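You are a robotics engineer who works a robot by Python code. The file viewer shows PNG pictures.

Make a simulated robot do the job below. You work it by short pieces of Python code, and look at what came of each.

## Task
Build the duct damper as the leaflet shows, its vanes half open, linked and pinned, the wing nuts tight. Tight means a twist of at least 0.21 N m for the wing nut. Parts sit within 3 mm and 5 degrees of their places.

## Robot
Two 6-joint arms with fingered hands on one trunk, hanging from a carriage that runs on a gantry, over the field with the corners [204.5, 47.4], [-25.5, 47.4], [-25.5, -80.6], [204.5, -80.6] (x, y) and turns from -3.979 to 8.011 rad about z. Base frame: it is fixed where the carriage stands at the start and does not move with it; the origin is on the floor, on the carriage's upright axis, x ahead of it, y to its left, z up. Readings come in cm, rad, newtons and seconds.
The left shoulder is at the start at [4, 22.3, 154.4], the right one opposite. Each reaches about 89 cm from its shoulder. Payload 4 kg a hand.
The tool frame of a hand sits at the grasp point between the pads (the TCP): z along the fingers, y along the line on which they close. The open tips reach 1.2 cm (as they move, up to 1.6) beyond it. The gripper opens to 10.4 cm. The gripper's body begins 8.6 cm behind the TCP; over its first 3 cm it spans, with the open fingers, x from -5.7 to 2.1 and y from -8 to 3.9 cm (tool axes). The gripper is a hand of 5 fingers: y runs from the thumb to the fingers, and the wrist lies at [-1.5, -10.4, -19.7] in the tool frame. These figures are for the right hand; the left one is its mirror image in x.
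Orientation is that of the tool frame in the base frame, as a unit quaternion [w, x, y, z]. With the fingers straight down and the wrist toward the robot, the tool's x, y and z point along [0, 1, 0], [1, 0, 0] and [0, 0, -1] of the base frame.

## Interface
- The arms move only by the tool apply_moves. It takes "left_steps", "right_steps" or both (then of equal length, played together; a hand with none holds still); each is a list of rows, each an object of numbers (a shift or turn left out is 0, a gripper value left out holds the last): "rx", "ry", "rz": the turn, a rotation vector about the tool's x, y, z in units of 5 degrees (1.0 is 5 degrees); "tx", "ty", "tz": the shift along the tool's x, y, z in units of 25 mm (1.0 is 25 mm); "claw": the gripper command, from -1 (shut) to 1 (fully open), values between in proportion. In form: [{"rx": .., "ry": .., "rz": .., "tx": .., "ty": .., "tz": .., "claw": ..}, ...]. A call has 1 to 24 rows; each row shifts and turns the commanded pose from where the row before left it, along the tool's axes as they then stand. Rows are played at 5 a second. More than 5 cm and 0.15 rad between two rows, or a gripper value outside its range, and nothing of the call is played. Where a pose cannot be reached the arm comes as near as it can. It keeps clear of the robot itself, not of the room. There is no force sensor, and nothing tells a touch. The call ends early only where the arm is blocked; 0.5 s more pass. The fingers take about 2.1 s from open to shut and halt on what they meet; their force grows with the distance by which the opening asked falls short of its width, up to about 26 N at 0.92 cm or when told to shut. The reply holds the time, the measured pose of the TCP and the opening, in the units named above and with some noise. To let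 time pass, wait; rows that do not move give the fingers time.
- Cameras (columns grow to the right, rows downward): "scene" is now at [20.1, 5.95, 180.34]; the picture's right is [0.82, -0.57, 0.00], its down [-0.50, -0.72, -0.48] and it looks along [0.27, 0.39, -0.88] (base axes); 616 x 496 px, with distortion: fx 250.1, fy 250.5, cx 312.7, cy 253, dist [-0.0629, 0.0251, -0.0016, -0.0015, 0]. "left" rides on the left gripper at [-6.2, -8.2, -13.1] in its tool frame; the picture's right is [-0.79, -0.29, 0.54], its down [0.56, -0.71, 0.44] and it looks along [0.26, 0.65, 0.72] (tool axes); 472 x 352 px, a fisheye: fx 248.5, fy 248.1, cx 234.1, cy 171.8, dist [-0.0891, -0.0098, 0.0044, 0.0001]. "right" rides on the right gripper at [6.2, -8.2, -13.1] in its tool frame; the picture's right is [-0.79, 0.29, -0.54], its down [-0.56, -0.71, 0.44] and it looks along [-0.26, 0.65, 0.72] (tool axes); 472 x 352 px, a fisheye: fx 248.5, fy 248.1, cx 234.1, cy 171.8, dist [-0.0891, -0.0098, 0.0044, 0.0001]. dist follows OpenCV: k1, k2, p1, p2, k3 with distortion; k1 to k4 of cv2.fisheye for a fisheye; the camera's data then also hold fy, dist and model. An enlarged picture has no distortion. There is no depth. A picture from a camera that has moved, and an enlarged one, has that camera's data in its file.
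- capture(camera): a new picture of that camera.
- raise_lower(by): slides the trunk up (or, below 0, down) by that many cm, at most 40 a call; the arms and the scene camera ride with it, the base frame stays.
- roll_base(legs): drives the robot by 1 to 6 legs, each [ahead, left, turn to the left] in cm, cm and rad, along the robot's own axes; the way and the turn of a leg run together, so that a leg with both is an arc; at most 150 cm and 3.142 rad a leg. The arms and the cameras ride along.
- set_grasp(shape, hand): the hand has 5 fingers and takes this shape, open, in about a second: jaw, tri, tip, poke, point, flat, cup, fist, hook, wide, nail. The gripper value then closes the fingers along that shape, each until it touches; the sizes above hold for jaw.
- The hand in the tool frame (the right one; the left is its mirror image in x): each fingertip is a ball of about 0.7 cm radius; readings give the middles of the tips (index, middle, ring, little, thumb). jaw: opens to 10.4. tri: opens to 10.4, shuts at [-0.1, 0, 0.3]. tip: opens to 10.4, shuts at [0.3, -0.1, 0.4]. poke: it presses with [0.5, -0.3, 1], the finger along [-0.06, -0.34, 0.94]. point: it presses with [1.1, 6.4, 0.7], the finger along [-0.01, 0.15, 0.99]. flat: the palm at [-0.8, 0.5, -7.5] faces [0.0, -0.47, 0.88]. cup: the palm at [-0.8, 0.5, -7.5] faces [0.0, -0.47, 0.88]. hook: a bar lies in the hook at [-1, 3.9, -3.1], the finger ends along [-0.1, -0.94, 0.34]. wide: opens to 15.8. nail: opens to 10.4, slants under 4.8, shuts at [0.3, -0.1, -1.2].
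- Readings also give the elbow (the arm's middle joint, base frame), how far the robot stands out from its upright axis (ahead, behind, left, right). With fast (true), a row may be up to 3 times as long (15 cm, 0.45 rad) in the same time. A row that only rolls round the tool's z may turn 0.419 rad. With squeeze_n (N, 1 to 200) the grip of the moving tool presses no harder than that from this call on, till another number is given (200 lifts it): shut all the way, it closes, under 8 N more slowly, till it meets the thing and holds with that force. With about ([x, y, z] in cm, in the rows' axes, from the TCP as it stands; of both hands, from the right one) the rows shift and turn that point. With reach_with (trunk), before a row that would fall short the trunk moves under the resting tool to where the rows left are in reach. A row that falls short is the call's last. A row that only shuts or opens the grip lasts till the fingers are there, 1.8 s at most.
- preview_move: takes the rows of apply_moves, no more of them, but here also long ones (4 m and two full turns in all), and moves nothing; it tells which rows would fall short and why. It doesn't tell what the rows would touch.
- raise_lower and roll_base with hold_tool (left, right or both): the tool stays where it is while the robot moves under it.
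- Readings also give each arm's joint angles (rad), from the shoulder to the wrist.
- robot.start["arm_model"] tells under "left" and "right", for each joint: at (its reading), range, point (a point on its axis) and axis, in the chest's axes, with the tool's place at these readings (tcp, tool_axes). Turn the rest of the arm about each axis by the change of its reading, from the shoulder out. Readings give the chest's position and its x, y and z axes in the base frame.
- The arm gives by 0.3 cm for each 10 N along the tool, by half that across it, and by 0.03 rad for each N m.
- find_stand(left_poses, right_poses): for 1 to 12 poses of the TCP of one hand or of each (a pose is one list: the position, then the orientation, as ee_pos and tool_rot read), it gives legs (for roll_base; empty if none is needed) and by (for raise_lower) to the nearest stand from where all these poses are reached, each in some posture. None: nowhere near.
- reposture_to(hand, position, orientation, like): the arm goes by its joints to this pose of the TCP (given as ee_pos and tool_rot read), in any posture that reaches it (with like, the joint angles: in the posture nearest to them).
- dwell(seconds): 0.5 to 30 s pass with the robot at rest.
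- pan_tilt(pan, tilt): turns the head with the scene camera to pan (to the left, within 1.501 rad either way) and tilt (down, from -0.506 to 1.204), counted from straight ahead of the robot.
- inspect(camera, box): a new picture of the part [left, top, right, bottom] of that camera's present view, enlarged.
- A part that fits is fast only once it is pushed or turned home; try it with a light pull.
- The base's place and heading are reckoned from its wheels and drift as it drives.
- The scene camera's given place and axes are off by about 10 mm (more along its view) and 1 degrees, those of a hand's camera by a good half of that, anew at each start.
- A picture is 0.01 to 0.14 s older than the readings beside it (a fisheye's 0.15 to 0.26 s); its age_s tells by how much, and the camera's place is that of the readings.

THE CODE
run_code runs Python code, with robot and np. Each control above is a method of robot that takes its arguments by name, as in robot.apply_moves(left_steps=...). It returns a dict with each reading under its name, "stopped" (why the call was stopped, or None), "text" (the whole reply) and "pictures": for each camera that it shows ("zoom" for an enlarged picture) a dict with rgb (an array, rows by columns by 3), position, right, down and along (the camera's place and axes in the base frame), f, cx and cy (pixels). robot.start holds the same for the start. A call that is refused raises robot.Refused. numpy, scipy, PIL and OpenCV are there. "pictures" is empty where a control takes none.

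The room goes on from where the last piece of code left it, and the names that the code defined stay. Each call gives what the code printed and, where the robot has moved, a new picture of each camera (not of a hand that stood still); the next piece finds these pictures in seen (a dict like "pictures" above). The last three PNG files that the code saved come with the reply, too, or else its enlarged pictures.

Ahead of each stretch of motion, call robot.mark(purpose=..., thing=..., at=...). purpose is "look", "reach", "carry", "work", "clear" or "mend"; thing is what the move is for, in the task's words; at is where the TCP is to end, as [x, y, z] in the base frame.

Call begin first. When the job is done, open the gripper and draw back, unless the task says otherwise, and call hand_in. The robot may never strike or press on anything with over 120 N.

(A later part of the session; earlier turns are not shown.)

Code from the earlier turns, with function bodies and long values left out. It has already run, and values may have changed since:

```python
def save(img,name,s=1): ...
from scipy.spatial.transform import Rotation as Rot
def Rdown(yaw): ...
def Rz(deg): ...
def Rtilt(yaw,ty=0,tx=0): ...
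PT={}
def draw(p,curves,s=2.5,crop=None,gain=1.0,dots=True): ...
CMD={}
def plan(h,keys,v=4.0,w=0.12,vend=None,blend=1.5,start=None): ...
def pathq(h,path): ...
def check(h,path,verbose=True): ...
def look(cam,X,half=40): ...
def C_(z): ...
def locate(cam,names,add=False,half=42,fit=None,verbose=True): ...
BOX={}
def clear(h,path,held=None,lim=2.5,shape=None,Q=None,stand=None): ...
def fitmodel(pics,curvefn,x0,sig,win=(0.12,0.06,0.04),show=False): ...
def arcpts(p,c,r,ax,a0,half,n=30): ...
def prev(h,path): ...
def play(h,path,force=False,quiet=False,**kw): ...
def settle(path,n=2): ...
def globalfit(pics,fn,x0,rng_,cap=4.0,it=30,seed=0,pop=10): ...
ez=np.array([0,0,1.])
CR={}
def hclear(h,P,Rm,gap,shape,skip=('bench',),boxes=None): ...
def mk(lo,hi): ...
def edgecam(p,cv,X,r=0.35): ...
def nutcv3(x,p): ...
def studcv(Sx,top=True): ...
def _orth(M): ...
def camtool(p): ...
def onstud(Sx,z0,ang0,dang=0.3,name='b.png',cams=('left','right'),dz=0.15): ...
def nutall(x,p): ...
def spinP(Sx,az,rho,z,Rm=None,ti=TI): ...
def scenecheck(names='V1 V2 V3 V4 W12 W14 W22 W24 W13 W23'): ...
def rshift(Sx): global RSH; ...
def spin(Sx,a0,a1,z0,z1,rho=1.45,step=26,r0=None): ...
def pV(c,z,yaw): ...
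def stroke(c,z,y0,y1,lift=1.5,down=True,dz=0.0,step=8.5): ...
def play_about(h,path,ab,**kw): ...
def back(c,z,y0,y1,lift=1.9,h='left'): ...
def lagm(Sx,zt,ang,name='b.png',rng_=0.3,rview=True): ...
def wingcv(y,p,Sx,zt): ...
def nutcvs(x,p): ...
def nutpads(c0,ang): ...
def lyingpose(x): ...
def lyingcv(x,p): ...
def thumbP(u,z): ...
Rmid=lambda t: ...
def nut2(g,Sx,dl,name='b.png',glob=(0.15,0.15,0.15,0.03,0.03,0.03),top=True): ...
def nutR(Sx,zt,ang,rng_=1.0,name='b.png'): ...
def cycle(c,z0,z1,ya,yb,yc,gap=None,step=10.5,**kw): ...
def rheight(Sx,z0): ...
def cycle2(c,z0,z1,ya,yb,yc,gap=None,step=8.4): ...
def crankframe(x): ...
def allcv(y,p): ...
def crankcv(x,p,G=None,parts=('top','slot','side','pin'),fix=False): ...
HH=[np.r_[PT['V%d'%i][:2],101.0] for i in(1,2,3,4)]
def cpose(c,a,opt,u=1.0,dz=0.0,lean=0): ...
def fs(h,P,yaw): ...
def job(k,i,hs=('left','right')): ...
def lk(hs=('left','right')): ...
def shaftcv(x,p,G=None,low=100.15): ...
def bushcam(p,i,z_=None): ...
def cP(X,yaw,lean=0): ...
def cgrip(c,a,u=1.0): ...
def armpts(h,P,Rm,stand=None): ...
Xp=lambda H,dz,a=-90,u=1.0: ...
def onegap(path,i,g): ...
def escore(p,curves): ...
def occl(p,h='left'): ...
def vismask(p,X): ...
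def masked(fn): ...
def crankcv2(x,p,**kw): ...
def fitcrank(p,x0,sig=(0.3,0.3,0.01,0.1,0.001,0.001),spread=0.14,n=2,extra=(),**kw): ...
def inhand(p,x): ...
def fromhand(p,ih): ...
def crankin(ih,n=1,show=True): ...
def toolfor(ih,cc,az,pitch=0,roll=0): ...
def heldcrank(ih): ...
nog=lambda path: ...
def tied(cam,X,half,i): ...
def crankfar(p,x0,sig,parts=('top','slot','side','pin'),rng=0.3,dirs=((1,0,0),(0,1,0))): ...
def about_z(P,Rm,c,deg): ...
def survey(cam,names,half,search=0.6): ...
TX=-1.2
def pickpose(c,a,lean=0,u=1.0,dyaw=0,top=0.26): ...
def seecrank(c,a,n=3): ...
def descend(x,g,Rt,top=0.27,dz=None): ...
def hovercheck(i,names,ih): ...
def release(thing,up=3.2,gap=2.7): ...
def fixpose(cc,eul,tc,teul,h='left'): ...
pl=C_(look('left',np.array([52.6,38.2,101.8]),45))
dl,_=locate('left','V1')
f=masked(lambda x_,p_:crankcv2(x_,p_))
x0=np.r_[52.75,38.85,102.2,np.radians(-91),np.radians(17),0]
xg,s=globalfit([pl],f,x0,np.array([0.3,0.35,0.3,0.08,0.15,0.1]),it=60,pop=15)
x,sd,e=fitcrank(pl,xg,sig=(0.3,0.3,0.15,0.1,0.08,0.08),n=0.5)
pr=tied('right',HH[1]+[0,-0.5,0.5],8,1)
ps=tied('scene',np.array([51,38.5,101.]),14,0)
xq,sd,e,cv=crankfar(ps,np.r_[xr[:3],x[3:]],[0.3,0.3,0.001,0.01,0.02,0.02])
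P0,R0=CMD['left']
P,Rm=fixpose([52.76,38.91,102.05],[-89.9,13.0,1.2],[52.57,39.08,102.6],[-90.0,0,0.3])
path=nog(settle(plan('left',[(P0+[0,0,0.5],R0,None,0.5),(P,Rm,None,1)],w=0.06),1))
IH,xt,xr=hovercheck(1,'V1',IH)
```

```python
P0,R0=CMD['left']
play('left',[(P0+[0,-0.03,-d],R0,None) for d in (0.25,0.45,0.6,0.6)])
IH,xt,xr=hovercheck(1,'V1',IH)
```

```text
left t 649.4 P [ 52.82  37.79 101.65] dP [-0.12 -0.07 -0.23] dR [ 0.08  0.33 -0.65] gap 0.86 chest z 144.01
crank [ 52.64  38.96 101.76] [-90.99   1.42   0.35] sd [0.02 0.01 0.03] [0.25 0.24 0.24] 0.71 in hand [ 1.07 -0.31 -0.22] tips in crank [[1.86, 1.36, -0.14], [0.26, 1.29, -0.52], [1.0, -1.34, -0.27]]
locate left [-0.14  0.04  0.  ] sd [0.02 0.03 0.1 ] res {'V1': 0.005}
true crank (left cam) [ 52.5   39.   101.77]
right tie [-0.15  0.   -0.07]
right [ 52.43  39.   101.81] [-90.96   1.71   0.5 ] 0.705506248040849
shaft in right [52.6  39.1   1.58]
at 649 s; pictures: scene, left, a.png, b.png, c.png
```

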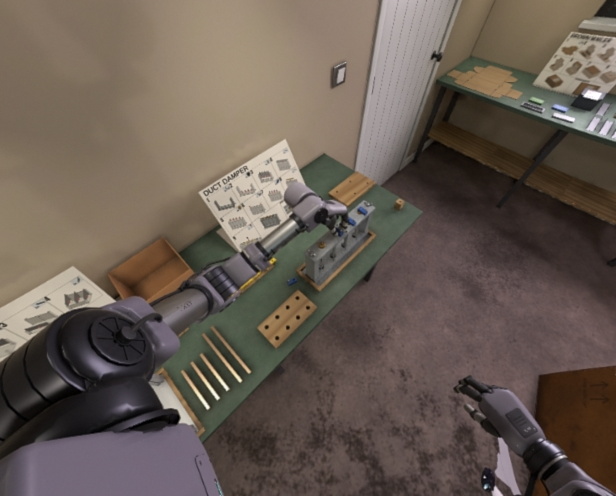

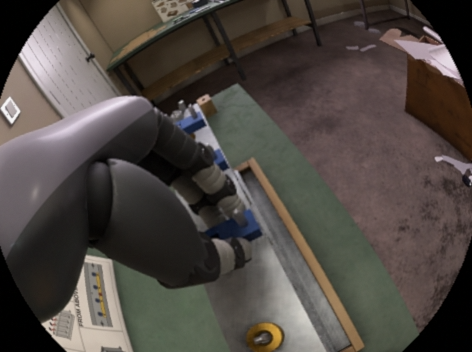

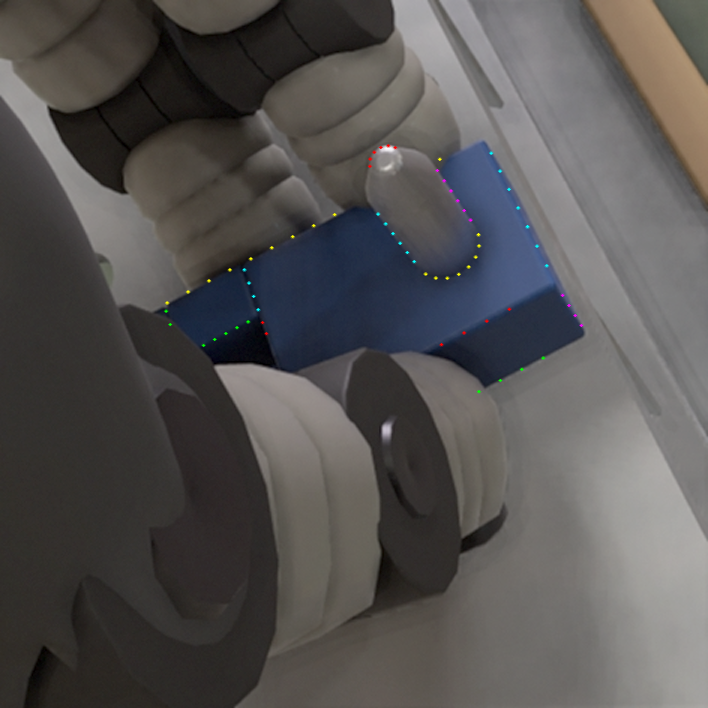

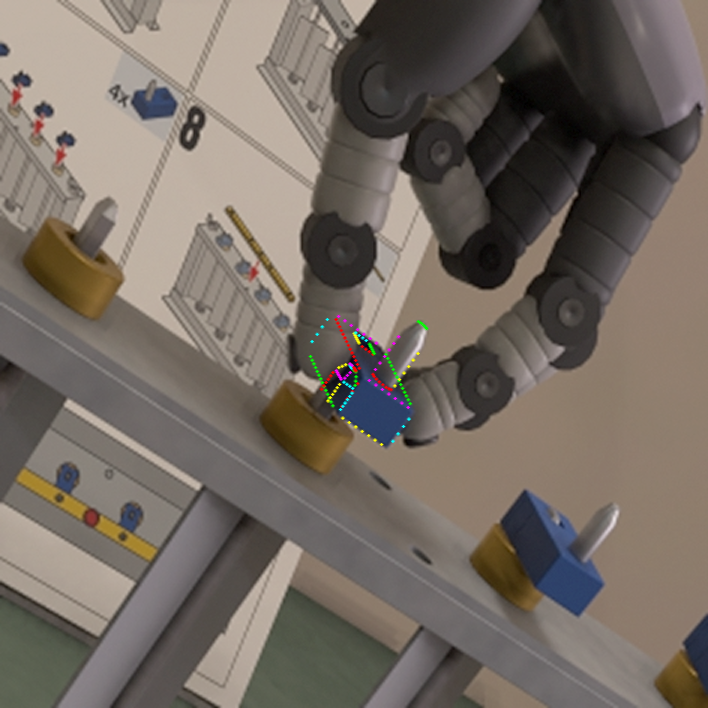

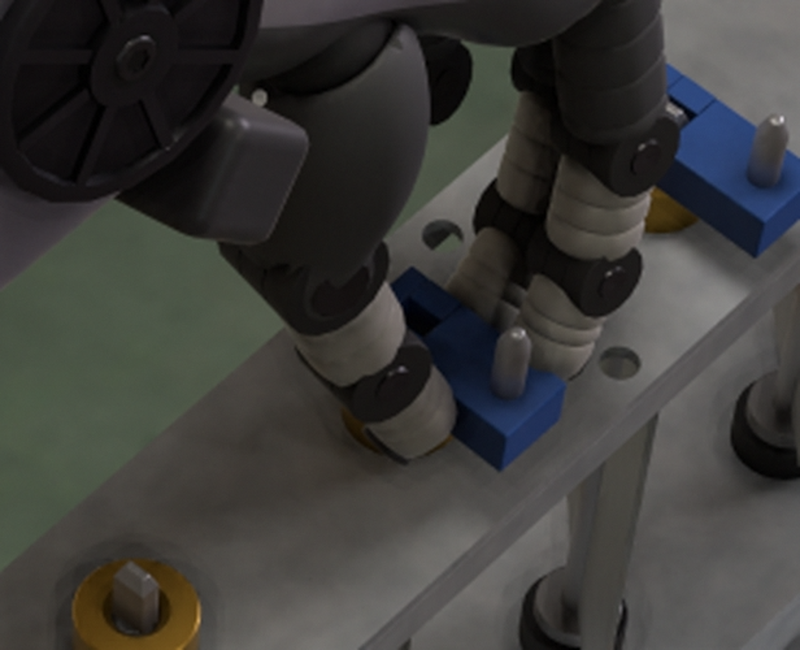

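```python
robot.mark(purpose='work',thing='crank 3',at=[52.8,37.8,101.0])
P,Rm=fixpose([52.5,39.02,101.77],[-91,1.4,0.3],[52.52,39.03,101.77],[-90.2,0.2,0.3])
path=nog(settle(plan('left',[(P-[0,0,0.5],Rm,None,0.25),(P-[0,0,0.84],Rm,None,0.17)],w=0.06,blend=0),1)); play('left',path)
IH,x,p=crankin(IH,n=1); dl,_=locate('left','V1'); print(x[:3]+dl)
pr=tied('right',HH[0]+[3.5,-0.5,0],13,0)
xr,sd,e,cv=crankfar(pr,np.r_[52.56,39.09,101.05,-np.pi/2,0,0],[0.3,0.001,0.3,0.01,0.03,0.03],dirs=((1,0,0),(0,0,1))); print('right',xr[:3],np.degrees(xr[3:]),e)
save(draw(pr,cv,1.5,gain=1.3),'/tmp/b.png'); z=look('scene',HH[1],8); save(z['rgb'],'/tmp/c.png',1.3)
```

```text
left t 650.5 P [ 52.88  37.79 101.08] dP [-0.1  -0.09  0.01] dR [-0.13  0.21 -0.65] gap 0.86 chest z 144.01
crank [ 52.65  39.03 100.96] [-89.94   0.22   0.31] sd [0.02 0.   0.03] [0.15 0.13 0.24] 0.48 in hand [ 1.07 -0.31 -0.23] tips in crank [[1.86, 1.37, -0.14], [0.26, 1.3, -0.52], [1.0, -1.33, -0.27]]
locate left [-0.08  0.   -0.  ] sd [0.02 0.03 0.1 ] res {'V1': 0.003}
[ 52.57  39.04 100.96]
right tie [-0.    0.   -0.05]
right [ 52.61  39.09 101.  ] [-88.01   0.43  -0.07] 0.6534333301919125
at 651 s; pictures: scene, left, a.png, b.png, c.png
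```

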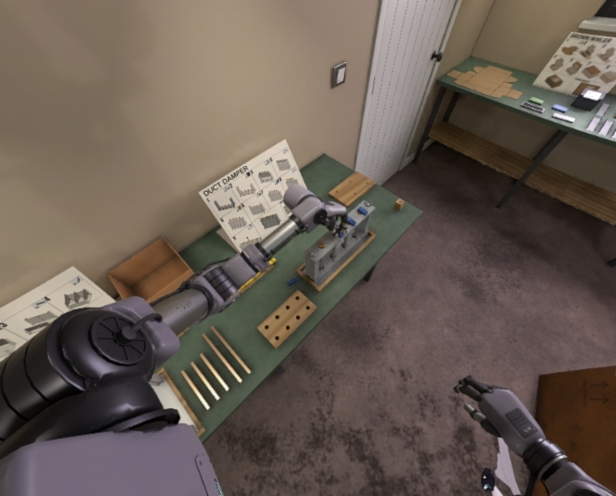

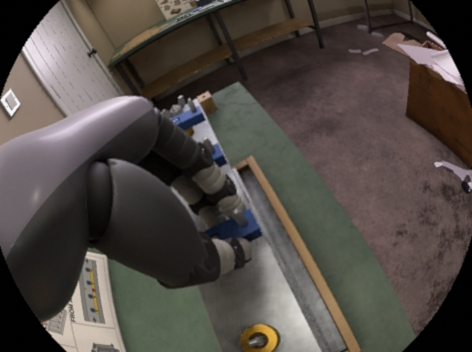

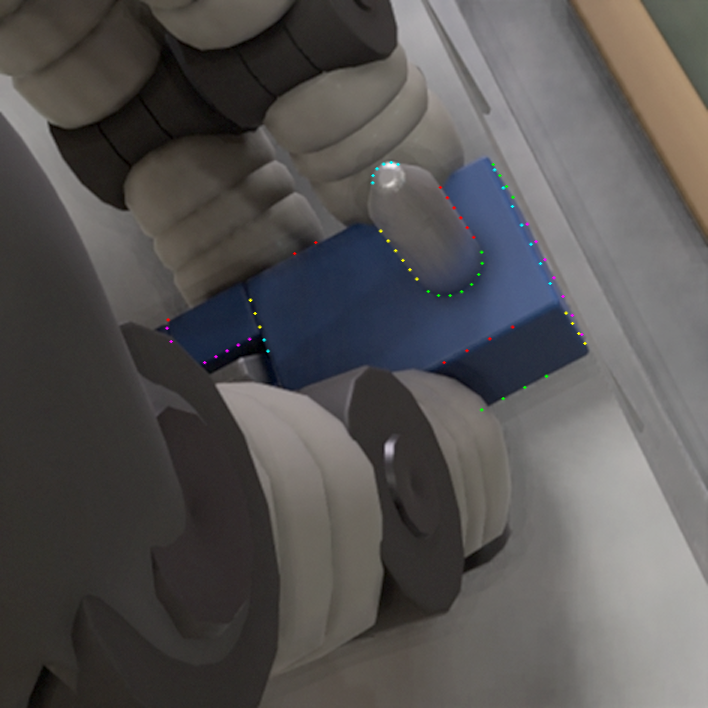

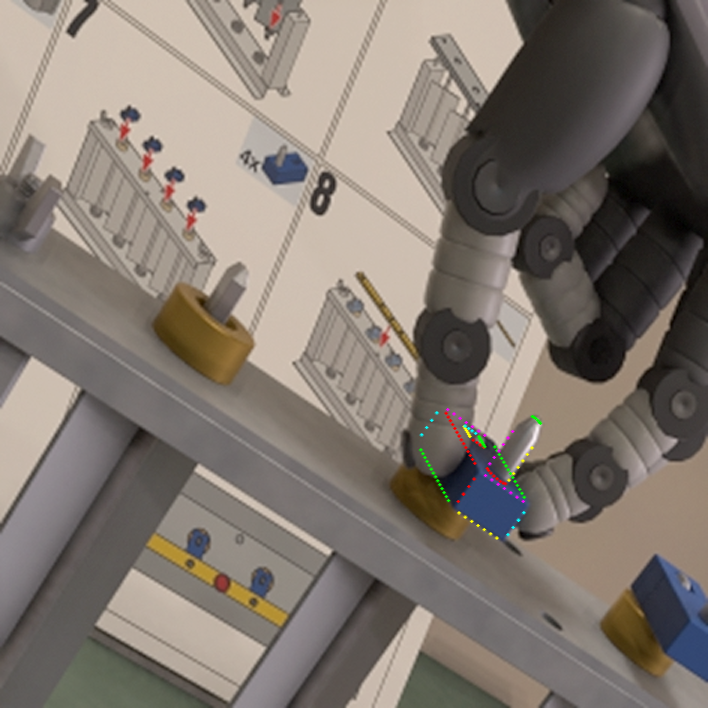

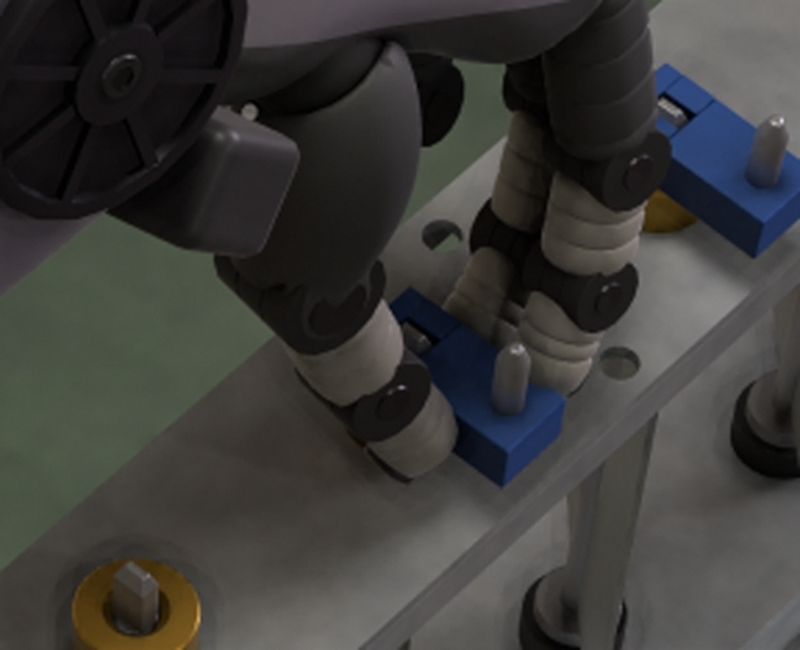

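```python
def release(thing,up=3.2,gap=2.7,un=0.05):
    P0,R0=CMD['left']; robot.mark(purpose='clear',thing=thing,at=[float(v) for v in P0+[0,0,up]])
    play('left',[(P0+[0,0,un],R0,gap),(P0+[0,0,0.9],R0,None),(P0+[0,0,2.1],R0,None),(P0+[0,0,up],R0,None)])
release('crank 3',3.4)
BOX['crank2']=mk([51.7,36.2,99.9],[53.4,39.9,101.2]); BOX['cpin2']=mk([52.2,36.5,101],[52.9,37.3,102.7])
ps=tied('scene',np.array([51,38.5,101.]),14,0)
xq,sd,e,cv=crankfar(ps,np.r_[HH[1][0],39.06,101.03,-np.pi/2,0.02,0],[0.3,0.3,0.05,0.05,0.1,0.05]); print('scene',xq[:3],np.degrees(xq[3:]),e); save(draw(ps,cv,1.5,gain=1.5),'/tmp/c.png')
c,a=CR['C4']; P,Rm=pickpose(c,a,lean=4,u=1.15); print(hclear('left',P,Rm,2.7,'tri',skip=('bench','board8')),armpts('left',P,Rm))
R0=CMD['left'][1]
keys=[((47,43,106),Rtilt(-18,6,TX),None),((37,48,102),Rtilt(-60,4,TX),None),((31.5,46.5,93),Rtilt(-98,4,TX),None),(P+[-1.6,0.8,4.2],Rm,None,3),(P+[-0.3,0.1,1.5],Rm,None,1.4)]
path=nog(settle(plan('left',keys,v=4.0,w=0.135),1)); check('left',path); clear('left',path,lim=2.5); print(prev('left',path))
```

```text
left t 652.8 P [ 52.86  37.85 104.32] dP [-0.12 -0.03 -0.15] dR [-0.14  0.24 -0.41] gap 2.63 chest z 144.0
scene tie [0.02 0.14 0.  ]
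scene [ 52.6   38.99 101.02] [-89.65   2.97   0.22] 0.4115862363325706
(1.0, 'fingers-postL') (np.float64(0.45), 'nutL', np.float64(5.4), array([ 10. ,  42.4, 117.2]), array([ 18.4,  45.5, 112.1]), array([ 38.3,  49.1, 106.3]), array([35.9, 50.5, 98.5]))
rows 20 err 0.01 margins [0.9  0.75 0.71 1.13 0.43 0.96] min|q6| 0.83 max dq [0.09 0.11 0.11 0.21 0.13 0.24] end q [ 0.24  0.6   1.01  1.24 -1.57 -2.05]
clear {'fingers-crank2': (2.4, 0), 'fingers-cpin2': (1.4, 0), 'thumb-cpin2': (2.3, 0), 'fingers-postL': (1.3, 18), 'palm-postL': (1.4, 18), 'palm-toprail': (2.0, 17), 'fingers-bench': (1.7, 19), 'fingers-board8': (1.6, 19), 'thumb-bench': (1.7, 18)}
['every row is in reach']
at 653 s; pictures: scene, left, c.png
```

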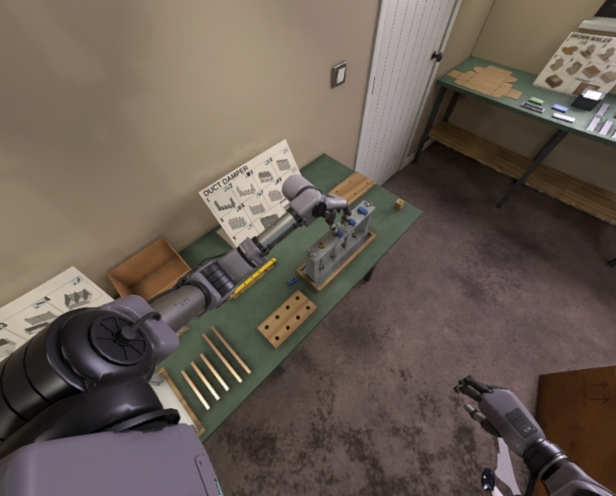

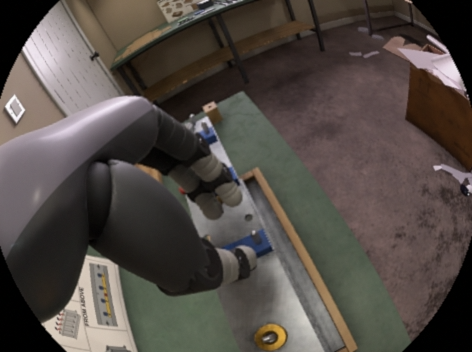

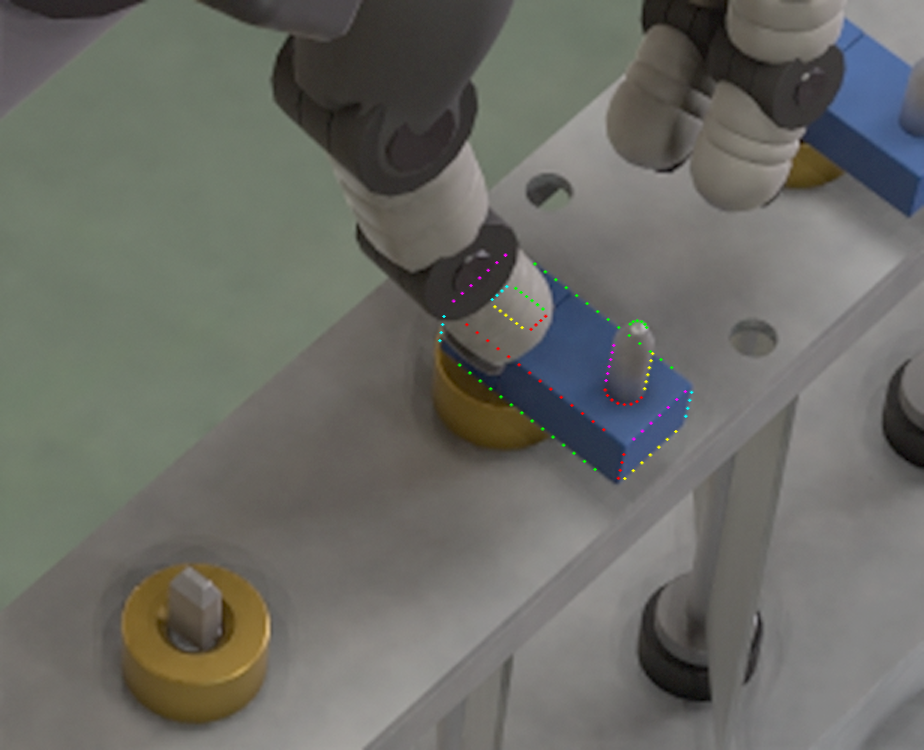

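```python
robot.mark(purpose='reach',thing='crank 4',at=[float(v) for v in P])
play('left',path); x,g,Rt,p=seecrank(c,a)
z=look('right',np.array([37,42,90.]),36); save(z['rgb'],'/tmp/b.png',2)
z=look('scene',np.array([37,42,90.]),36); save(z['rgb'],'/tmp/c.png',1.5)
```

```text
left t 657.2 P [33.18 43.62 84.8 ] dP [-0.19  0.1   0.05] dR [ 0.01  0.26 -0.27] gap 2.63 chest z 144.01
crank [35.06 43.13 83.01] 165.5 0.59 top at u=1 in tool [ 0.6  -0.13  1.82] tool yaw -104.8 camtool-cmd [ 0.01 -0.05  0.04] [-0.04, -2.19, 0.34]
at 657 s; pictures: scene, left, a.png, b.png, c.png
```

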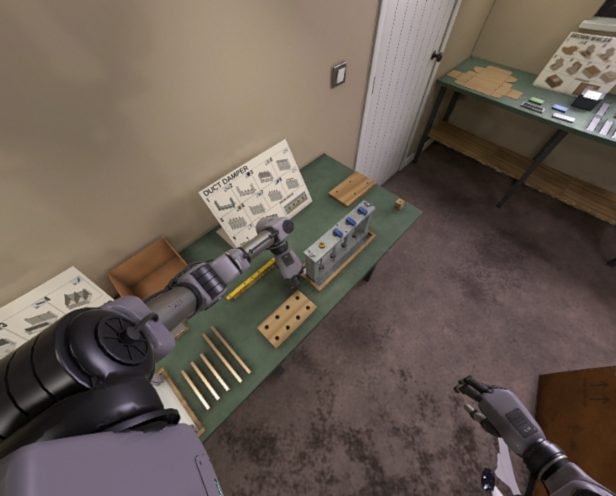

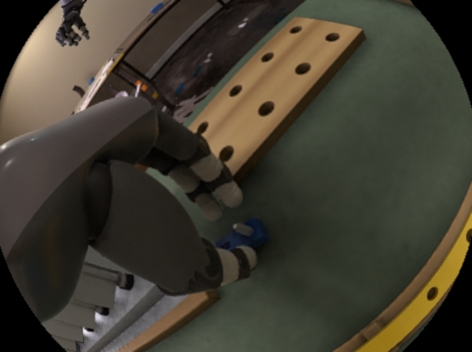

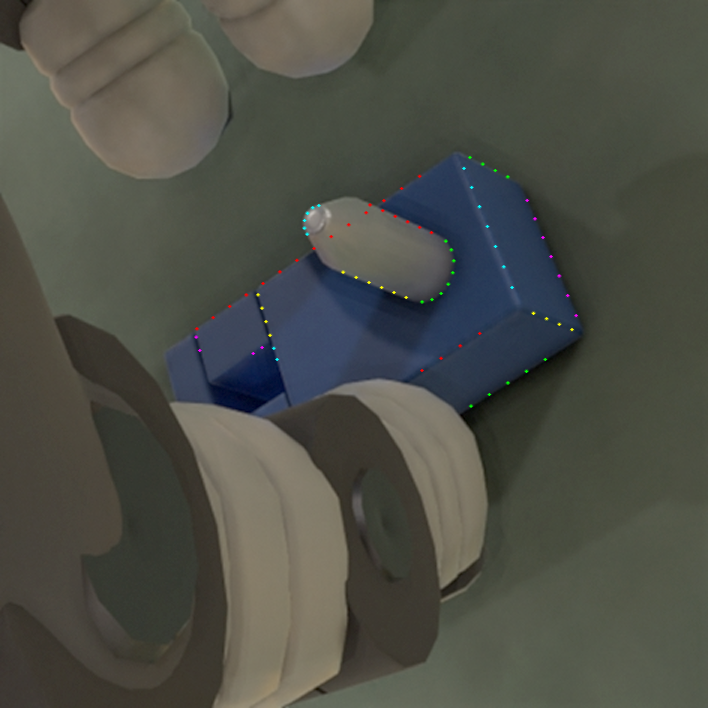

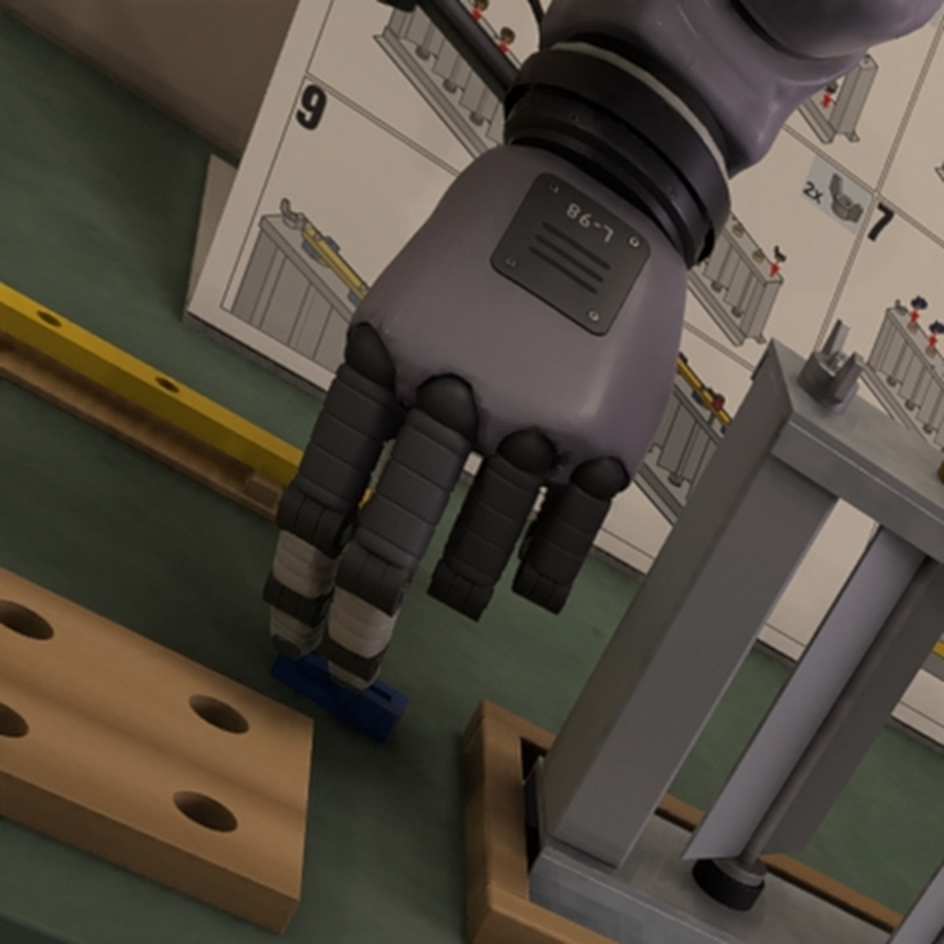

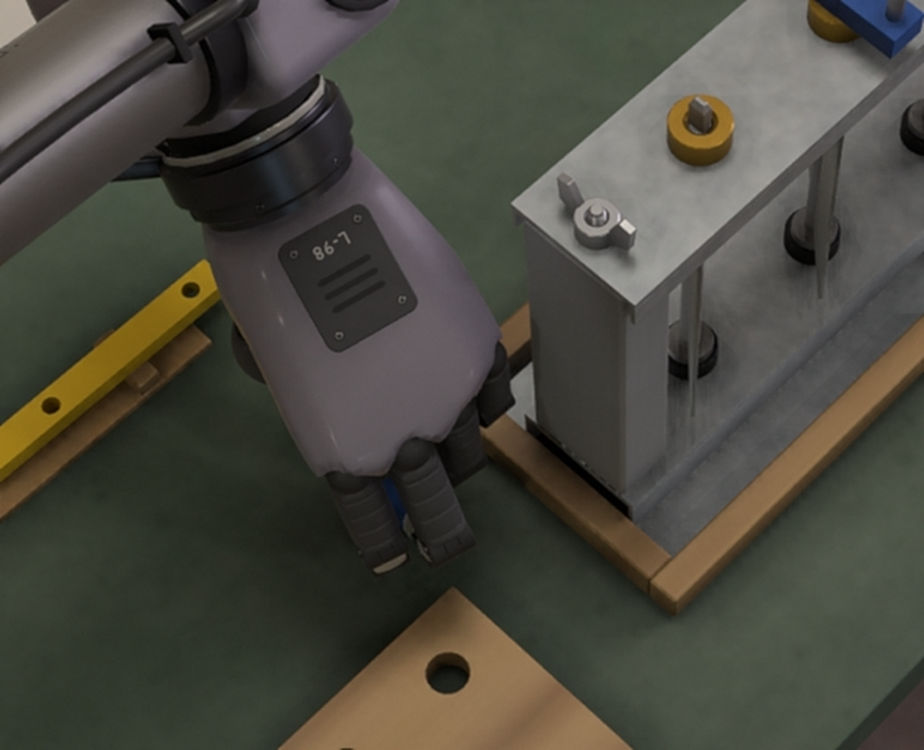

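```python
descend(x,g-[0.08,0,0],Rt,dz=-1.55)
x,g,Rt,p=seecrank(x[:3],np.degrees(x[3]),n=2)
if 0.08<g[2]<0.4 and abs(g[1])<0.3:
    P0,R0=CMD['left']; play('left',[(P0,R0,0.0),(P0,R0,None),(P0,R0,None)],squeeze_n=10)
    IH,x,p=crankin(inhand(p,x),n=3)
```

```text
left t 658.3 P [33.71 43.54 83.28] dP [-0.13  0.08  0.08] dR [-0.01  0.15 -0.55] gap 2.63 chest z 144.01
[[-0.69, 2.08, 0.48], [0.97, 2.08, 0.38], [2.55, -0.71, -5.51], [4.26, -0.91, -6.17], [-0.04, -2.19, 0.34]]
crank [34.98 43.22 82.96] 165.6 0.53 top at u=1 in tool [ 0.18 -0.    0.44] tool yaw -104.8 camtool-cmd [-0.04  0.06  0.18] [-0.04, -2.19, 0.34]
at 658 s; pictures: scene, left, a.png
```

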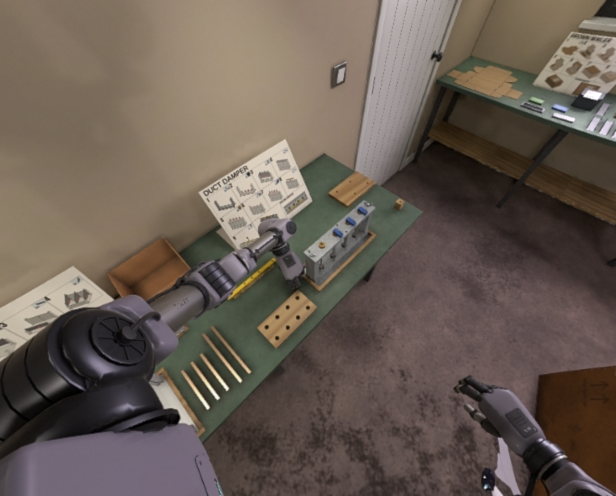

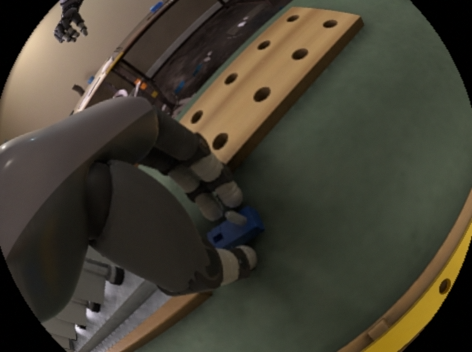

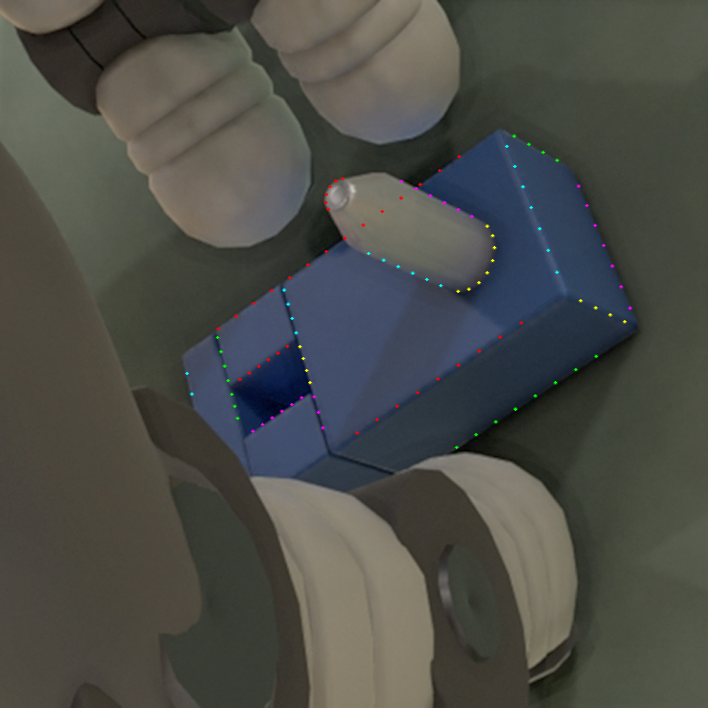

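```python
P0,R0=CMD['left']; P0=P0-[0,0,0.05]; play('left',[(P0,R0,0.0),(P0,R0,None),(P0,R0,None)],squeeze_n=10)
IH,x,p=crankin(inhand(p,x),n=3)
P0,R0=CMD['left']; OFFD=np.array([-0.25,0.03,0.05])
P,Rm=toolfor(IH,[45.54,39.08,102.6],-90+0.4); P=P-OFFD
keys=[(P0+[-0.3,0.1,1.5],R0,None,0.8),(P0+[-1.8,1.2,5],R0,None,2.5),((31.5,46.5,94),Rtilt(-92,4,TX),None,3.5),((35,46,103),Rtilt(-45,4,TX),None,3.5),(P+[-3,2.2,2.6],Rz(-6)@Rm,None,3.5),(P+[-0.4,0.3,0.9],Rm,None,2),(P,Rm,None,0.9)]
path=nog(settle(plan('left',keys,v=4.0,w=0.135),1))
check('left',path); clear('left',[(p_,r,1.3) for p_,r,g in path]+[(P-[0,0,1.6],Rm,2.7)],held=heldcrank(IH),lim=2.0); print(prev('left',path))
```

```text
left t 660.0 P [33.7  43.54 83.29] dP [-0.14  0.08  0.14] dR [-0.01  0.15 -0.55] gap 1.3 chest z 144.0
crank [35.08 43.24 83.07] [168.16  -0.44  -1.6 ] sd [0.01 0.02 0.02] [0.25 0.16 0.27] 0.48 in hand [ 1.21 -0.05  0.33] tips in crank [[1.94, 1.31, -0.05], [0.28, 1.26, 0.13], [1.11, -1.48, -0.03]]
rows 22 err 5.28 margins [0.   0.   0.59 0.   0.43 0.9 ] min|q6| 0.08 max dq [0.26 0.42 0.14 0.9  0.34 0.5 ] end q [-1.15  2.57  1.79  2.86  0.56 -0.37]
clear {'fingers-postL': (0.9, 0), 'fingers-bench': (0.5, 0), 'fingers-board8': (1.6, 0), 'thumb-bench': (0.5, 0), 'palm-postL': (1.0, 0), 'held-bench': (-0.1, 0), 'palm-toprail': (1.9, 2), 'fingers-shaft1': (1.1, 21), 'held-shaft1': (-1.1, 22), 'thumb-shaft1': (0.8, 22), 'held-bush1': (-0.5, 22), 'fingers-bush1': (0.9, 22), 'thumb-bush1': (0.4, 22), 'fingers-toprail': (1.2, 22), 'thumb-toprail': (1.1, 22), 'thumb-nutL': (1.3, 22), 'held-toprail': (0.6, 22)}
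["left hand would fall short: row 12, 17, 18, 20 (row 12: the arm can't take that pose from this posture; short by 0.5 cm and 0.035 rad; another posture of the arm reaches the last pose; with reach_with the robot looks for a place from which the rows are in reach)"]
at 660 s; pictures: scene, left, a.png
```

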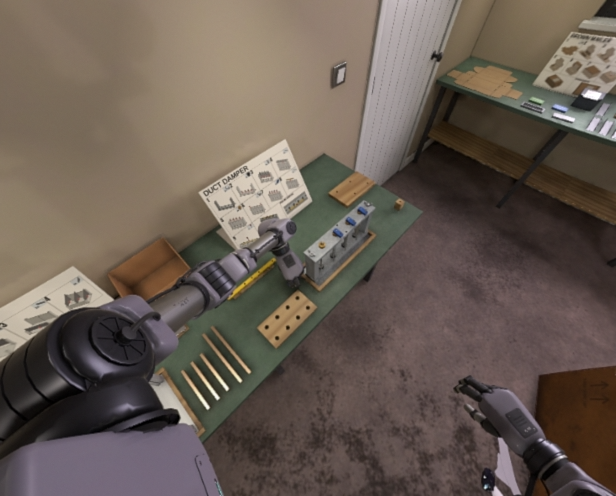

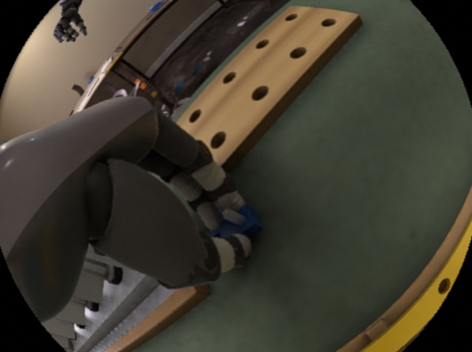

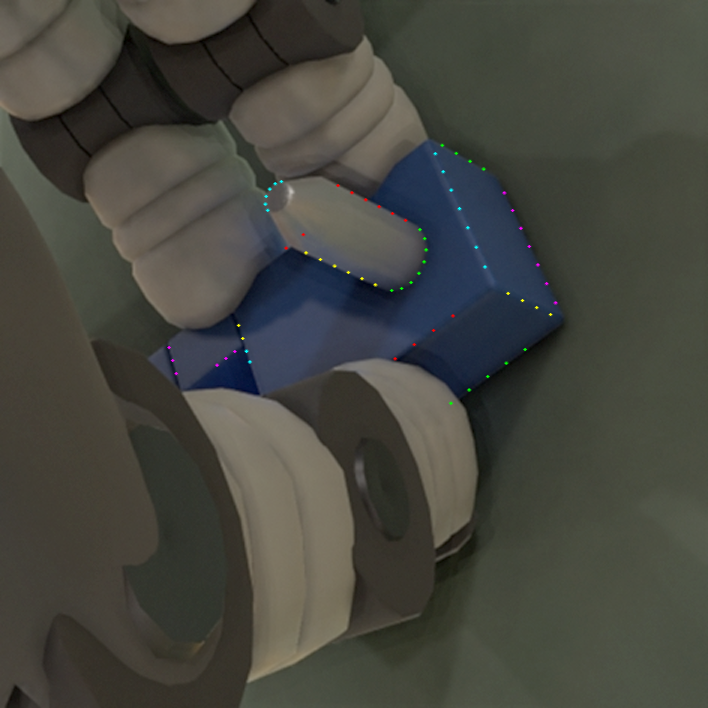

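```python
print(np.round(Rot.from_matrix(Rdown(0).T@Rm).as_euler('ZYX',degrees=True),1))
def trial(keys,**kw):
    path=nog(settle(plan('left',keys,v=4.0,w=0.135,**kw),1)); Q=pathq('left',path); return path,Q
path,Q=trial(keys); print(Q[:,[3,4,5,6]].round(2).T)
for yw,ln,pt in ((-60,4,(37,48,102)),(-65,8,(38,48,103)),(-70,8,(38,48,104)),(-75,4,(40,47,104))):
    keys2=keys[:2]+[((31.5,46.5,93),Rtilt(-98,4,TX),None,3.5),(pt,Rtilt(yw,ln,TX),None,3.5),((45,42.5,105.5),Rtilt(-22,8,TX),None,3.5),(P+[0,0.4,1.0],Rm,None,2),(P,Rm,None,0.9)]
    path,Q=trial(keys2); check('left',path)
```

```text
[ 2.3  4.3 -2.9]
[[ 1.2   1.22  1.27  1.35  1.48  1.61  1.68  1.72  1.75  1.77  1.78  2.68  2.86  2.81  2.81  2.86  2.86  2.86  2.86  2.86  2.86  2.86]
 [-1.56 -1.56 -1.58 -1.57 -1.5  -1.37 -1.23 -1.08 -0.92 -0.74 -0.51 -0.17 -0.08  0.12  0.28  0.4   0.49  0.53  0.55  0.56  0.56  0.56]
 [-2.1  -2.07 -2.01 -1.93 -1.79 -1.65 -1.51 -1.37 -1.22 -1.06 -0.87 -1.37 -1.55 -1.15 -0.93 -0.77 -0.65 -0.53 -0.43 -0.39 -0.37 -0.37]
 [ 0.02  0.    0.    0.    0.01  0.01  0.    0.    0.    0.01  0.    0.02  4.08  0.    0.    0.8   3.52  5.28  4.18  4.16  4.38  4.38]]
rows 21 err 0.02 margins [0.89 0.62 0.65 1.13 0.43 0.9 ] min|q6| 0.8 max dq [0.09 0.13 0.13 0.23 0.13 0.26] end q [ 0.09  0.45  1.83  0.24 -1.23  0.23]
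rows 21 err 0.01 margins [0.92 0.62 0.65 1.13 0.43 0.9 ] min|q6| 0.82 max dq [0.09 0.11 0.13 0.21 0.14 0.24] end q [ 0.09  0.45  1.83  0.24 -1.23  0.23]
rows 21 err 0.01 margins [0.95 0.62 0.65 1.09 0.43 0.9 ] min|q6| 0.85 max dq [0.09 0.11 0.13 0.2  0.14 0.23] end q [ 0.09  0.45  1.83  0.24 -1.23  0.23]
rows 22 err 0.01 margins [1.1  0.62 0.65 1.23 0.43 0.9 ] min|q6| 1.0 max dq [0.09 0.11 0.13 0.18 0.11 0.2 ] end q [ 0.09  0.45  1.83  0.24 -1.23  0.23]
at 660 s; pictures: none, as the robot has not moved
```

```python
robot.mark(purpose='carry',thing='crank 4',at=[45.8,38.0,101.1])
play('left',[(P0+[-0.1,0.03,0.5],R0,None),(P0+[-0.3,0.1,1.5],R0,None)])
IHa=IH; IH,x,p=crankin(IH,n=2)
dz=IH[0]-IHa[0]; print(dz,np.degrees(Rot.from_matrix(IHa[1].T@IH[1]).as_rotvec()))
if abs(dz[2])<0.14 and np.degrees(Rot.from_matrix(IHa[1].T@IH[1]).magnitude())<2.5:
    P,Rm=toolfor(IH,[45.54,39.08,102.6],-90+0.4); P=P-OFFD
    keys=[(P0+[-1.8,1.2,5],R0,None,2.5),((31.5,46.5,93),Rtilt(-98,4,TX),None,3.5),((38,48,103),Rtilt(-65,8,TX),None,3.5),((45,42.5,105.3),Rtilt(-22,8,TX),None,3.5),(P+[0,0.4,1.0],Rm,None,2),(P,Rm,None,0.9)]
    path,Q=trial(keys); check('left',path); clear('left',[(p_,r,1.3) for p_,r,g in path],held=heldcrank(IH),lim=2.0)
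    play('left',path); IH,x,p=crankin(IH,n=2)
    z=look('right',HH[0]+[0,-0.5,0.5],11); save(z['rgb'],'/tmp/b.png',1.5)
```

```text
left t 660.9 P [33.54 43.75 84.61] dP [-0.    0.19 -0.04] dR [-0.01  0.15 -0.55] gap 1.28 chest z 144.0
crank [34.63 43.46 84.44] [168.67  -0.76  -1.86] sd [0.01 0.01 0.02] [0.27 0.17 0.25] 0.55 in hand [ 1.22 -0.07  0.37] tips in crank [[1.96, 1.31, -0.01], [0.32, 1.3, 0.01], [1.11, -1.4, -0.15]]
[ 0.01 -0.02  0.04] [-0.21 -0.38  0.54]
rows 19 err 0.01 margins [0.92 0.62 0.65 1.13 0.43 1.  ] min|q6| 0.82 max dq [0.09 0.11 0.13 0.21 0.14 0.24] end q [ 0.09  0.45  1.83  0.24 -1.23  0.22]
clear {'fingers-postL': (1.6, 0), 'palm-postL': (1.8, 0), 'palm-toprail': (1.9, 0), 'held-shaft1': (-0.1, 18), 'fingers-shaft1': (1.1, 17), 'thumb-shaft1': (0.9, 18), 'held-bush1': (1.1, 17), 'fingers-bush1': (2.0, 18), 'thumb-bush1': (1.7, 17)}
left t 665.0 P [ 45.73  37.79 102.95] dP [-0.05 -0.02  0.12] dR [-0.31  0.21 -0.57] gap 1.29 chest z 144.01
crank [ 45.64  39.13 102.57] [-89.86  -0.95   0.03] sd [0.02 0.01 0.03] [0.23 0.2  0.27] 0.68 in hand [ 1.24 -0.11  0.44] tips in crank [[2.06, 1.19, -0.1], [0.37, 1.23, 0.15], [1.14, -1.36, -0.09]]
at 665 s; pictures: scene, left, a.png, b.png
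```

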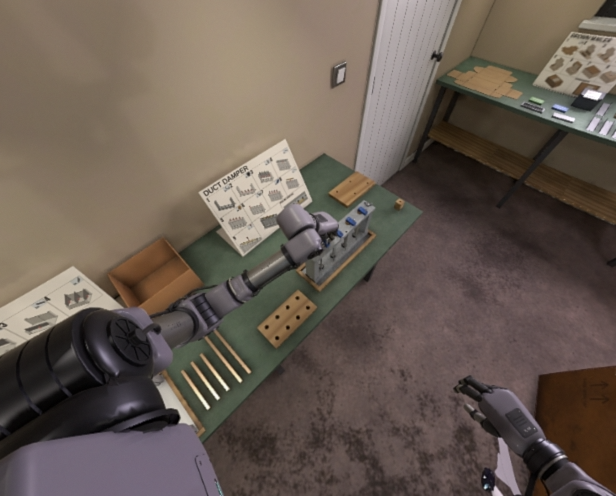

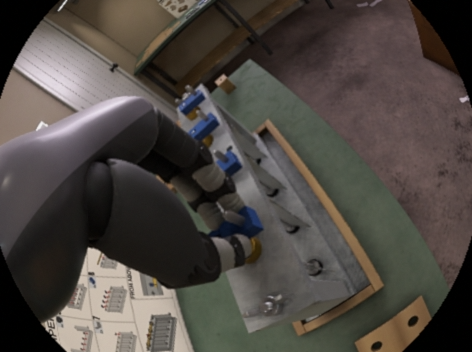

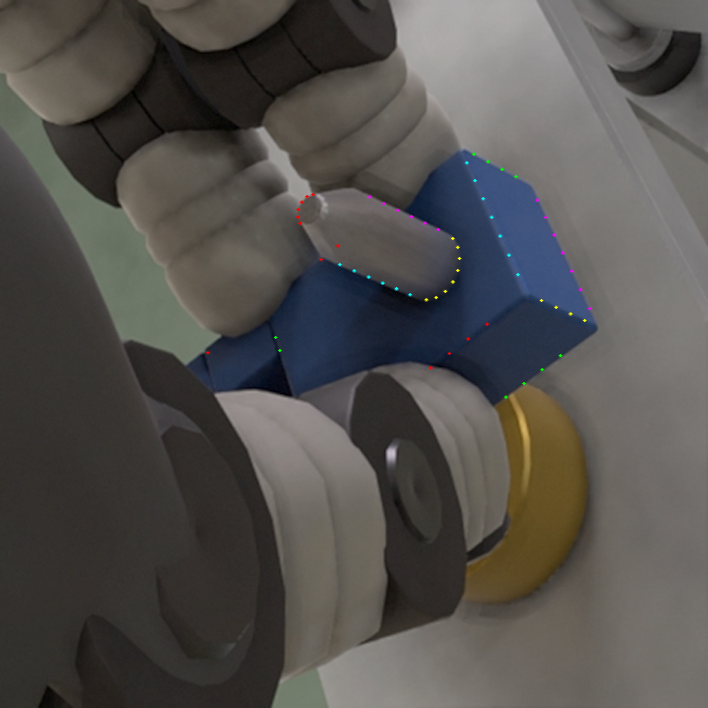

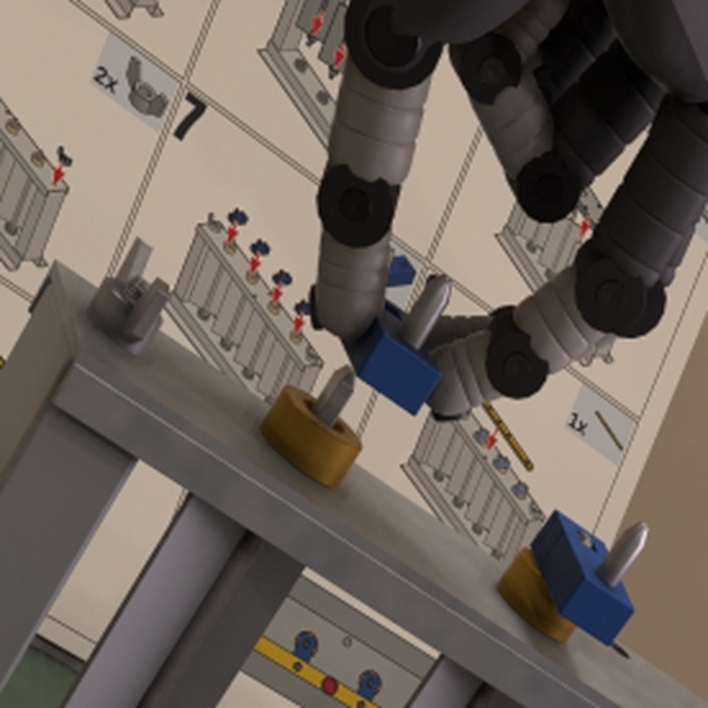

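```python
def rimtie(p,i,x0=(0,0,0)):
    c0=PT['V%d'%(i+1)].copy(); c0[2]=99.94
    def f0(x,p_): return [(arcpts(p_,c0+x+[0,0,-0.04],0.99,ez,25,45,12),0),(arcpts(p_,c0+x+[0,0,-1.09],1.0,ez,15,65,24),0)]
    f=masked(f0); p.pop('_mk',None); f(np.array(x0,float),p)
    best=max([(escore(p,f(np.array([a,b,0]),p)),a,b) for a in np.arange(-0.5,0.51,0.04) for b in np.arange(-0.5,0.51,0.04)])
    x,sd,e=fitmodel([p],f,np.array([best[1],best[2],0]),[0.3,0.3,0.001],win=(0.08,0.05)); return -x,[q for q,_ in f(x,p)],e
d,cv,e=rimtie(p,0); print('tie',d,e,'true',x[:3]+d); save(draw(p,cv,1.5,gain=1.4),'/tmp/a.png'); xt=x.copy(); xt[:3]+=d
pr=tied('right',HH[0]+[0,-0.5,0.5],9,0)
xr,sd,e,cv=crankfar(pr,xt,[0.3,0.001,0.3,0.01,0.03,0.03],dirs=((1,0,0),(0,0,1))); print('right',xr[:3],np.degrees(xr[3:]),e)
xs,sd,e=fitmodel([pr],shaftcv,np.r_[HH[0][:2],np.pi/2],[0.2,0.001,0.01],win=(0.1,0.05)); print('shaft in right',xs,pr['position'])
save(draw(pr,cv+[q for q,_ in shaftcv(xs,pr)],2,gain=1.3),'/tmp/b.png')
```

```text
tie [-0.01  0.06 -0.  ] 1.4412117155156579 true [ 45.63  39.19 102.57]
right tie [ 0.02  0.   -0.05]
right [ 45.62  39.19 102.75] [-89.69   0.27   0.79] 0.8024077881528157
shaft in right [45.61 39.11  1.54] [ 23.24 -24.59 113.9 ]
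at 665 s; pictures: a.png, b.png
```

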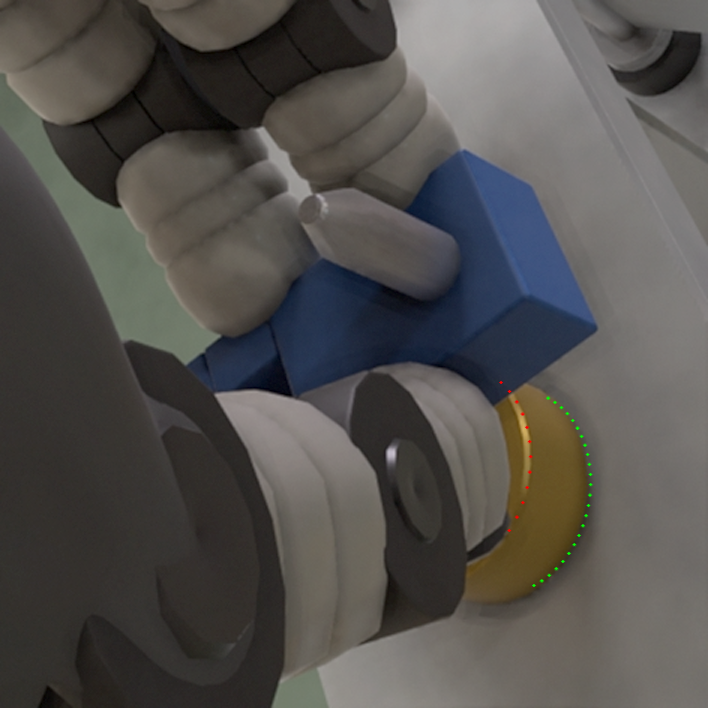

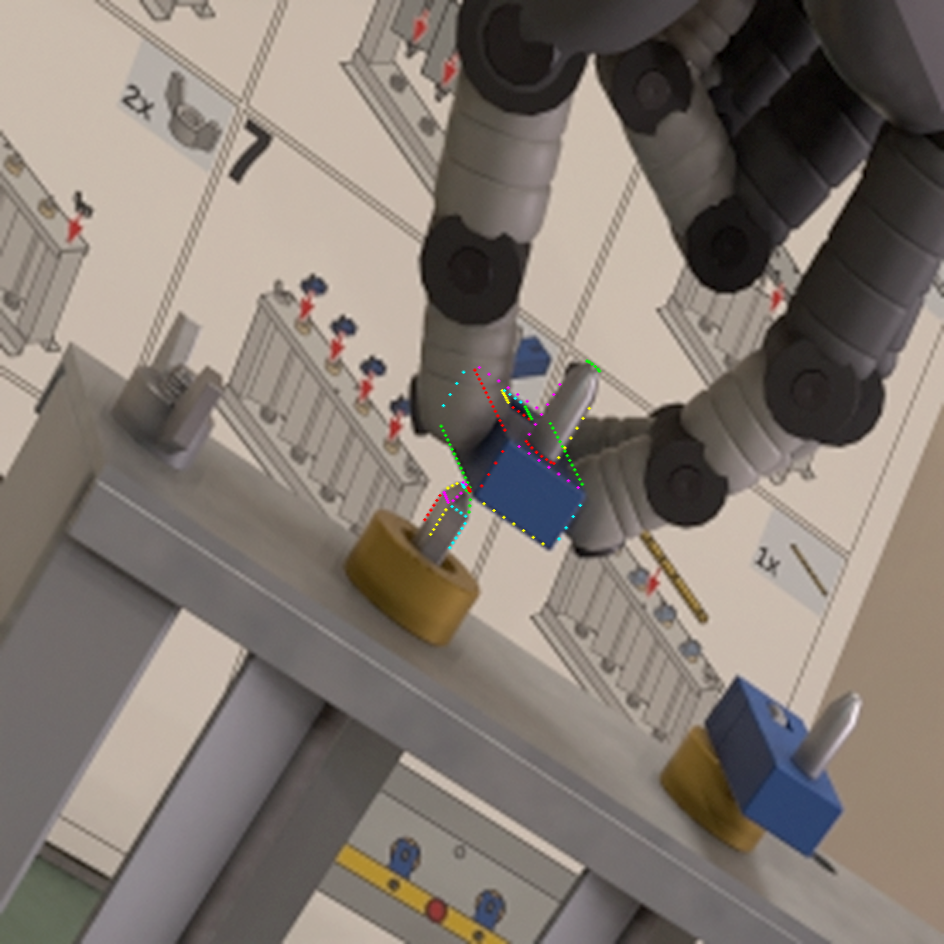

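```python
P0,R0=CMD['left']
play('left',[(P0+[-0.02,-0.05,-d],R0,None) for d in (0.3,0.55,0.8,1.0,1.0)])
IHa=IH; IH,x,p=crankin(IH,n=2); print(IH[0]-IHa[0],np.degrees(Rot.from_matrix(IHa[1].T@IH[1]).as_rotvec()))
pr=tied('right',HH[0]+[0,-0.5,0.5],9,0)
xr,sd,e,cv=crankfar(pr,np.r_[45.6,39.1,101.7,x[3:]],[0.3,0.001,0.3,0.01,0.03,0.03],dirs=((1,0,0),(0,0,1))); print('right',xr[:3],np.degrees(xr[3:]),e)
save(draw(pr,cv,1.5,gain=1.3),'/tmp/b.png')
```

```text
left t 666.3 P [ 45.62  37.9  101.93] dP [-0.14  0.14  0.1 ] dR [-0.31  0.21 -0.57] gap 1.29 chest z 144.01
crank [ 45.6   39.12 101.54] [-89.89  -0.7    0.06] sd [0.02 0.01 0.02] [0.21 0.18 0.25] 0.69 in hand [ 1.24 -0.12  0.43] tips in crank [[2.06, 1.19, -0.11], [0.38, 1.23, 0.13], [1.13, -1.36, -0.1]]
[ 0.   -0.   -0.01] [0.1  0.17 0.11]
right tie [-0.01  0.   -0.05]
right [ 45.59  39.1  101.73] [-90.6   -0.02   0.6 ] 0.7382526923939001
at 666 s; pictures: scene, left, a.png, b.png
```

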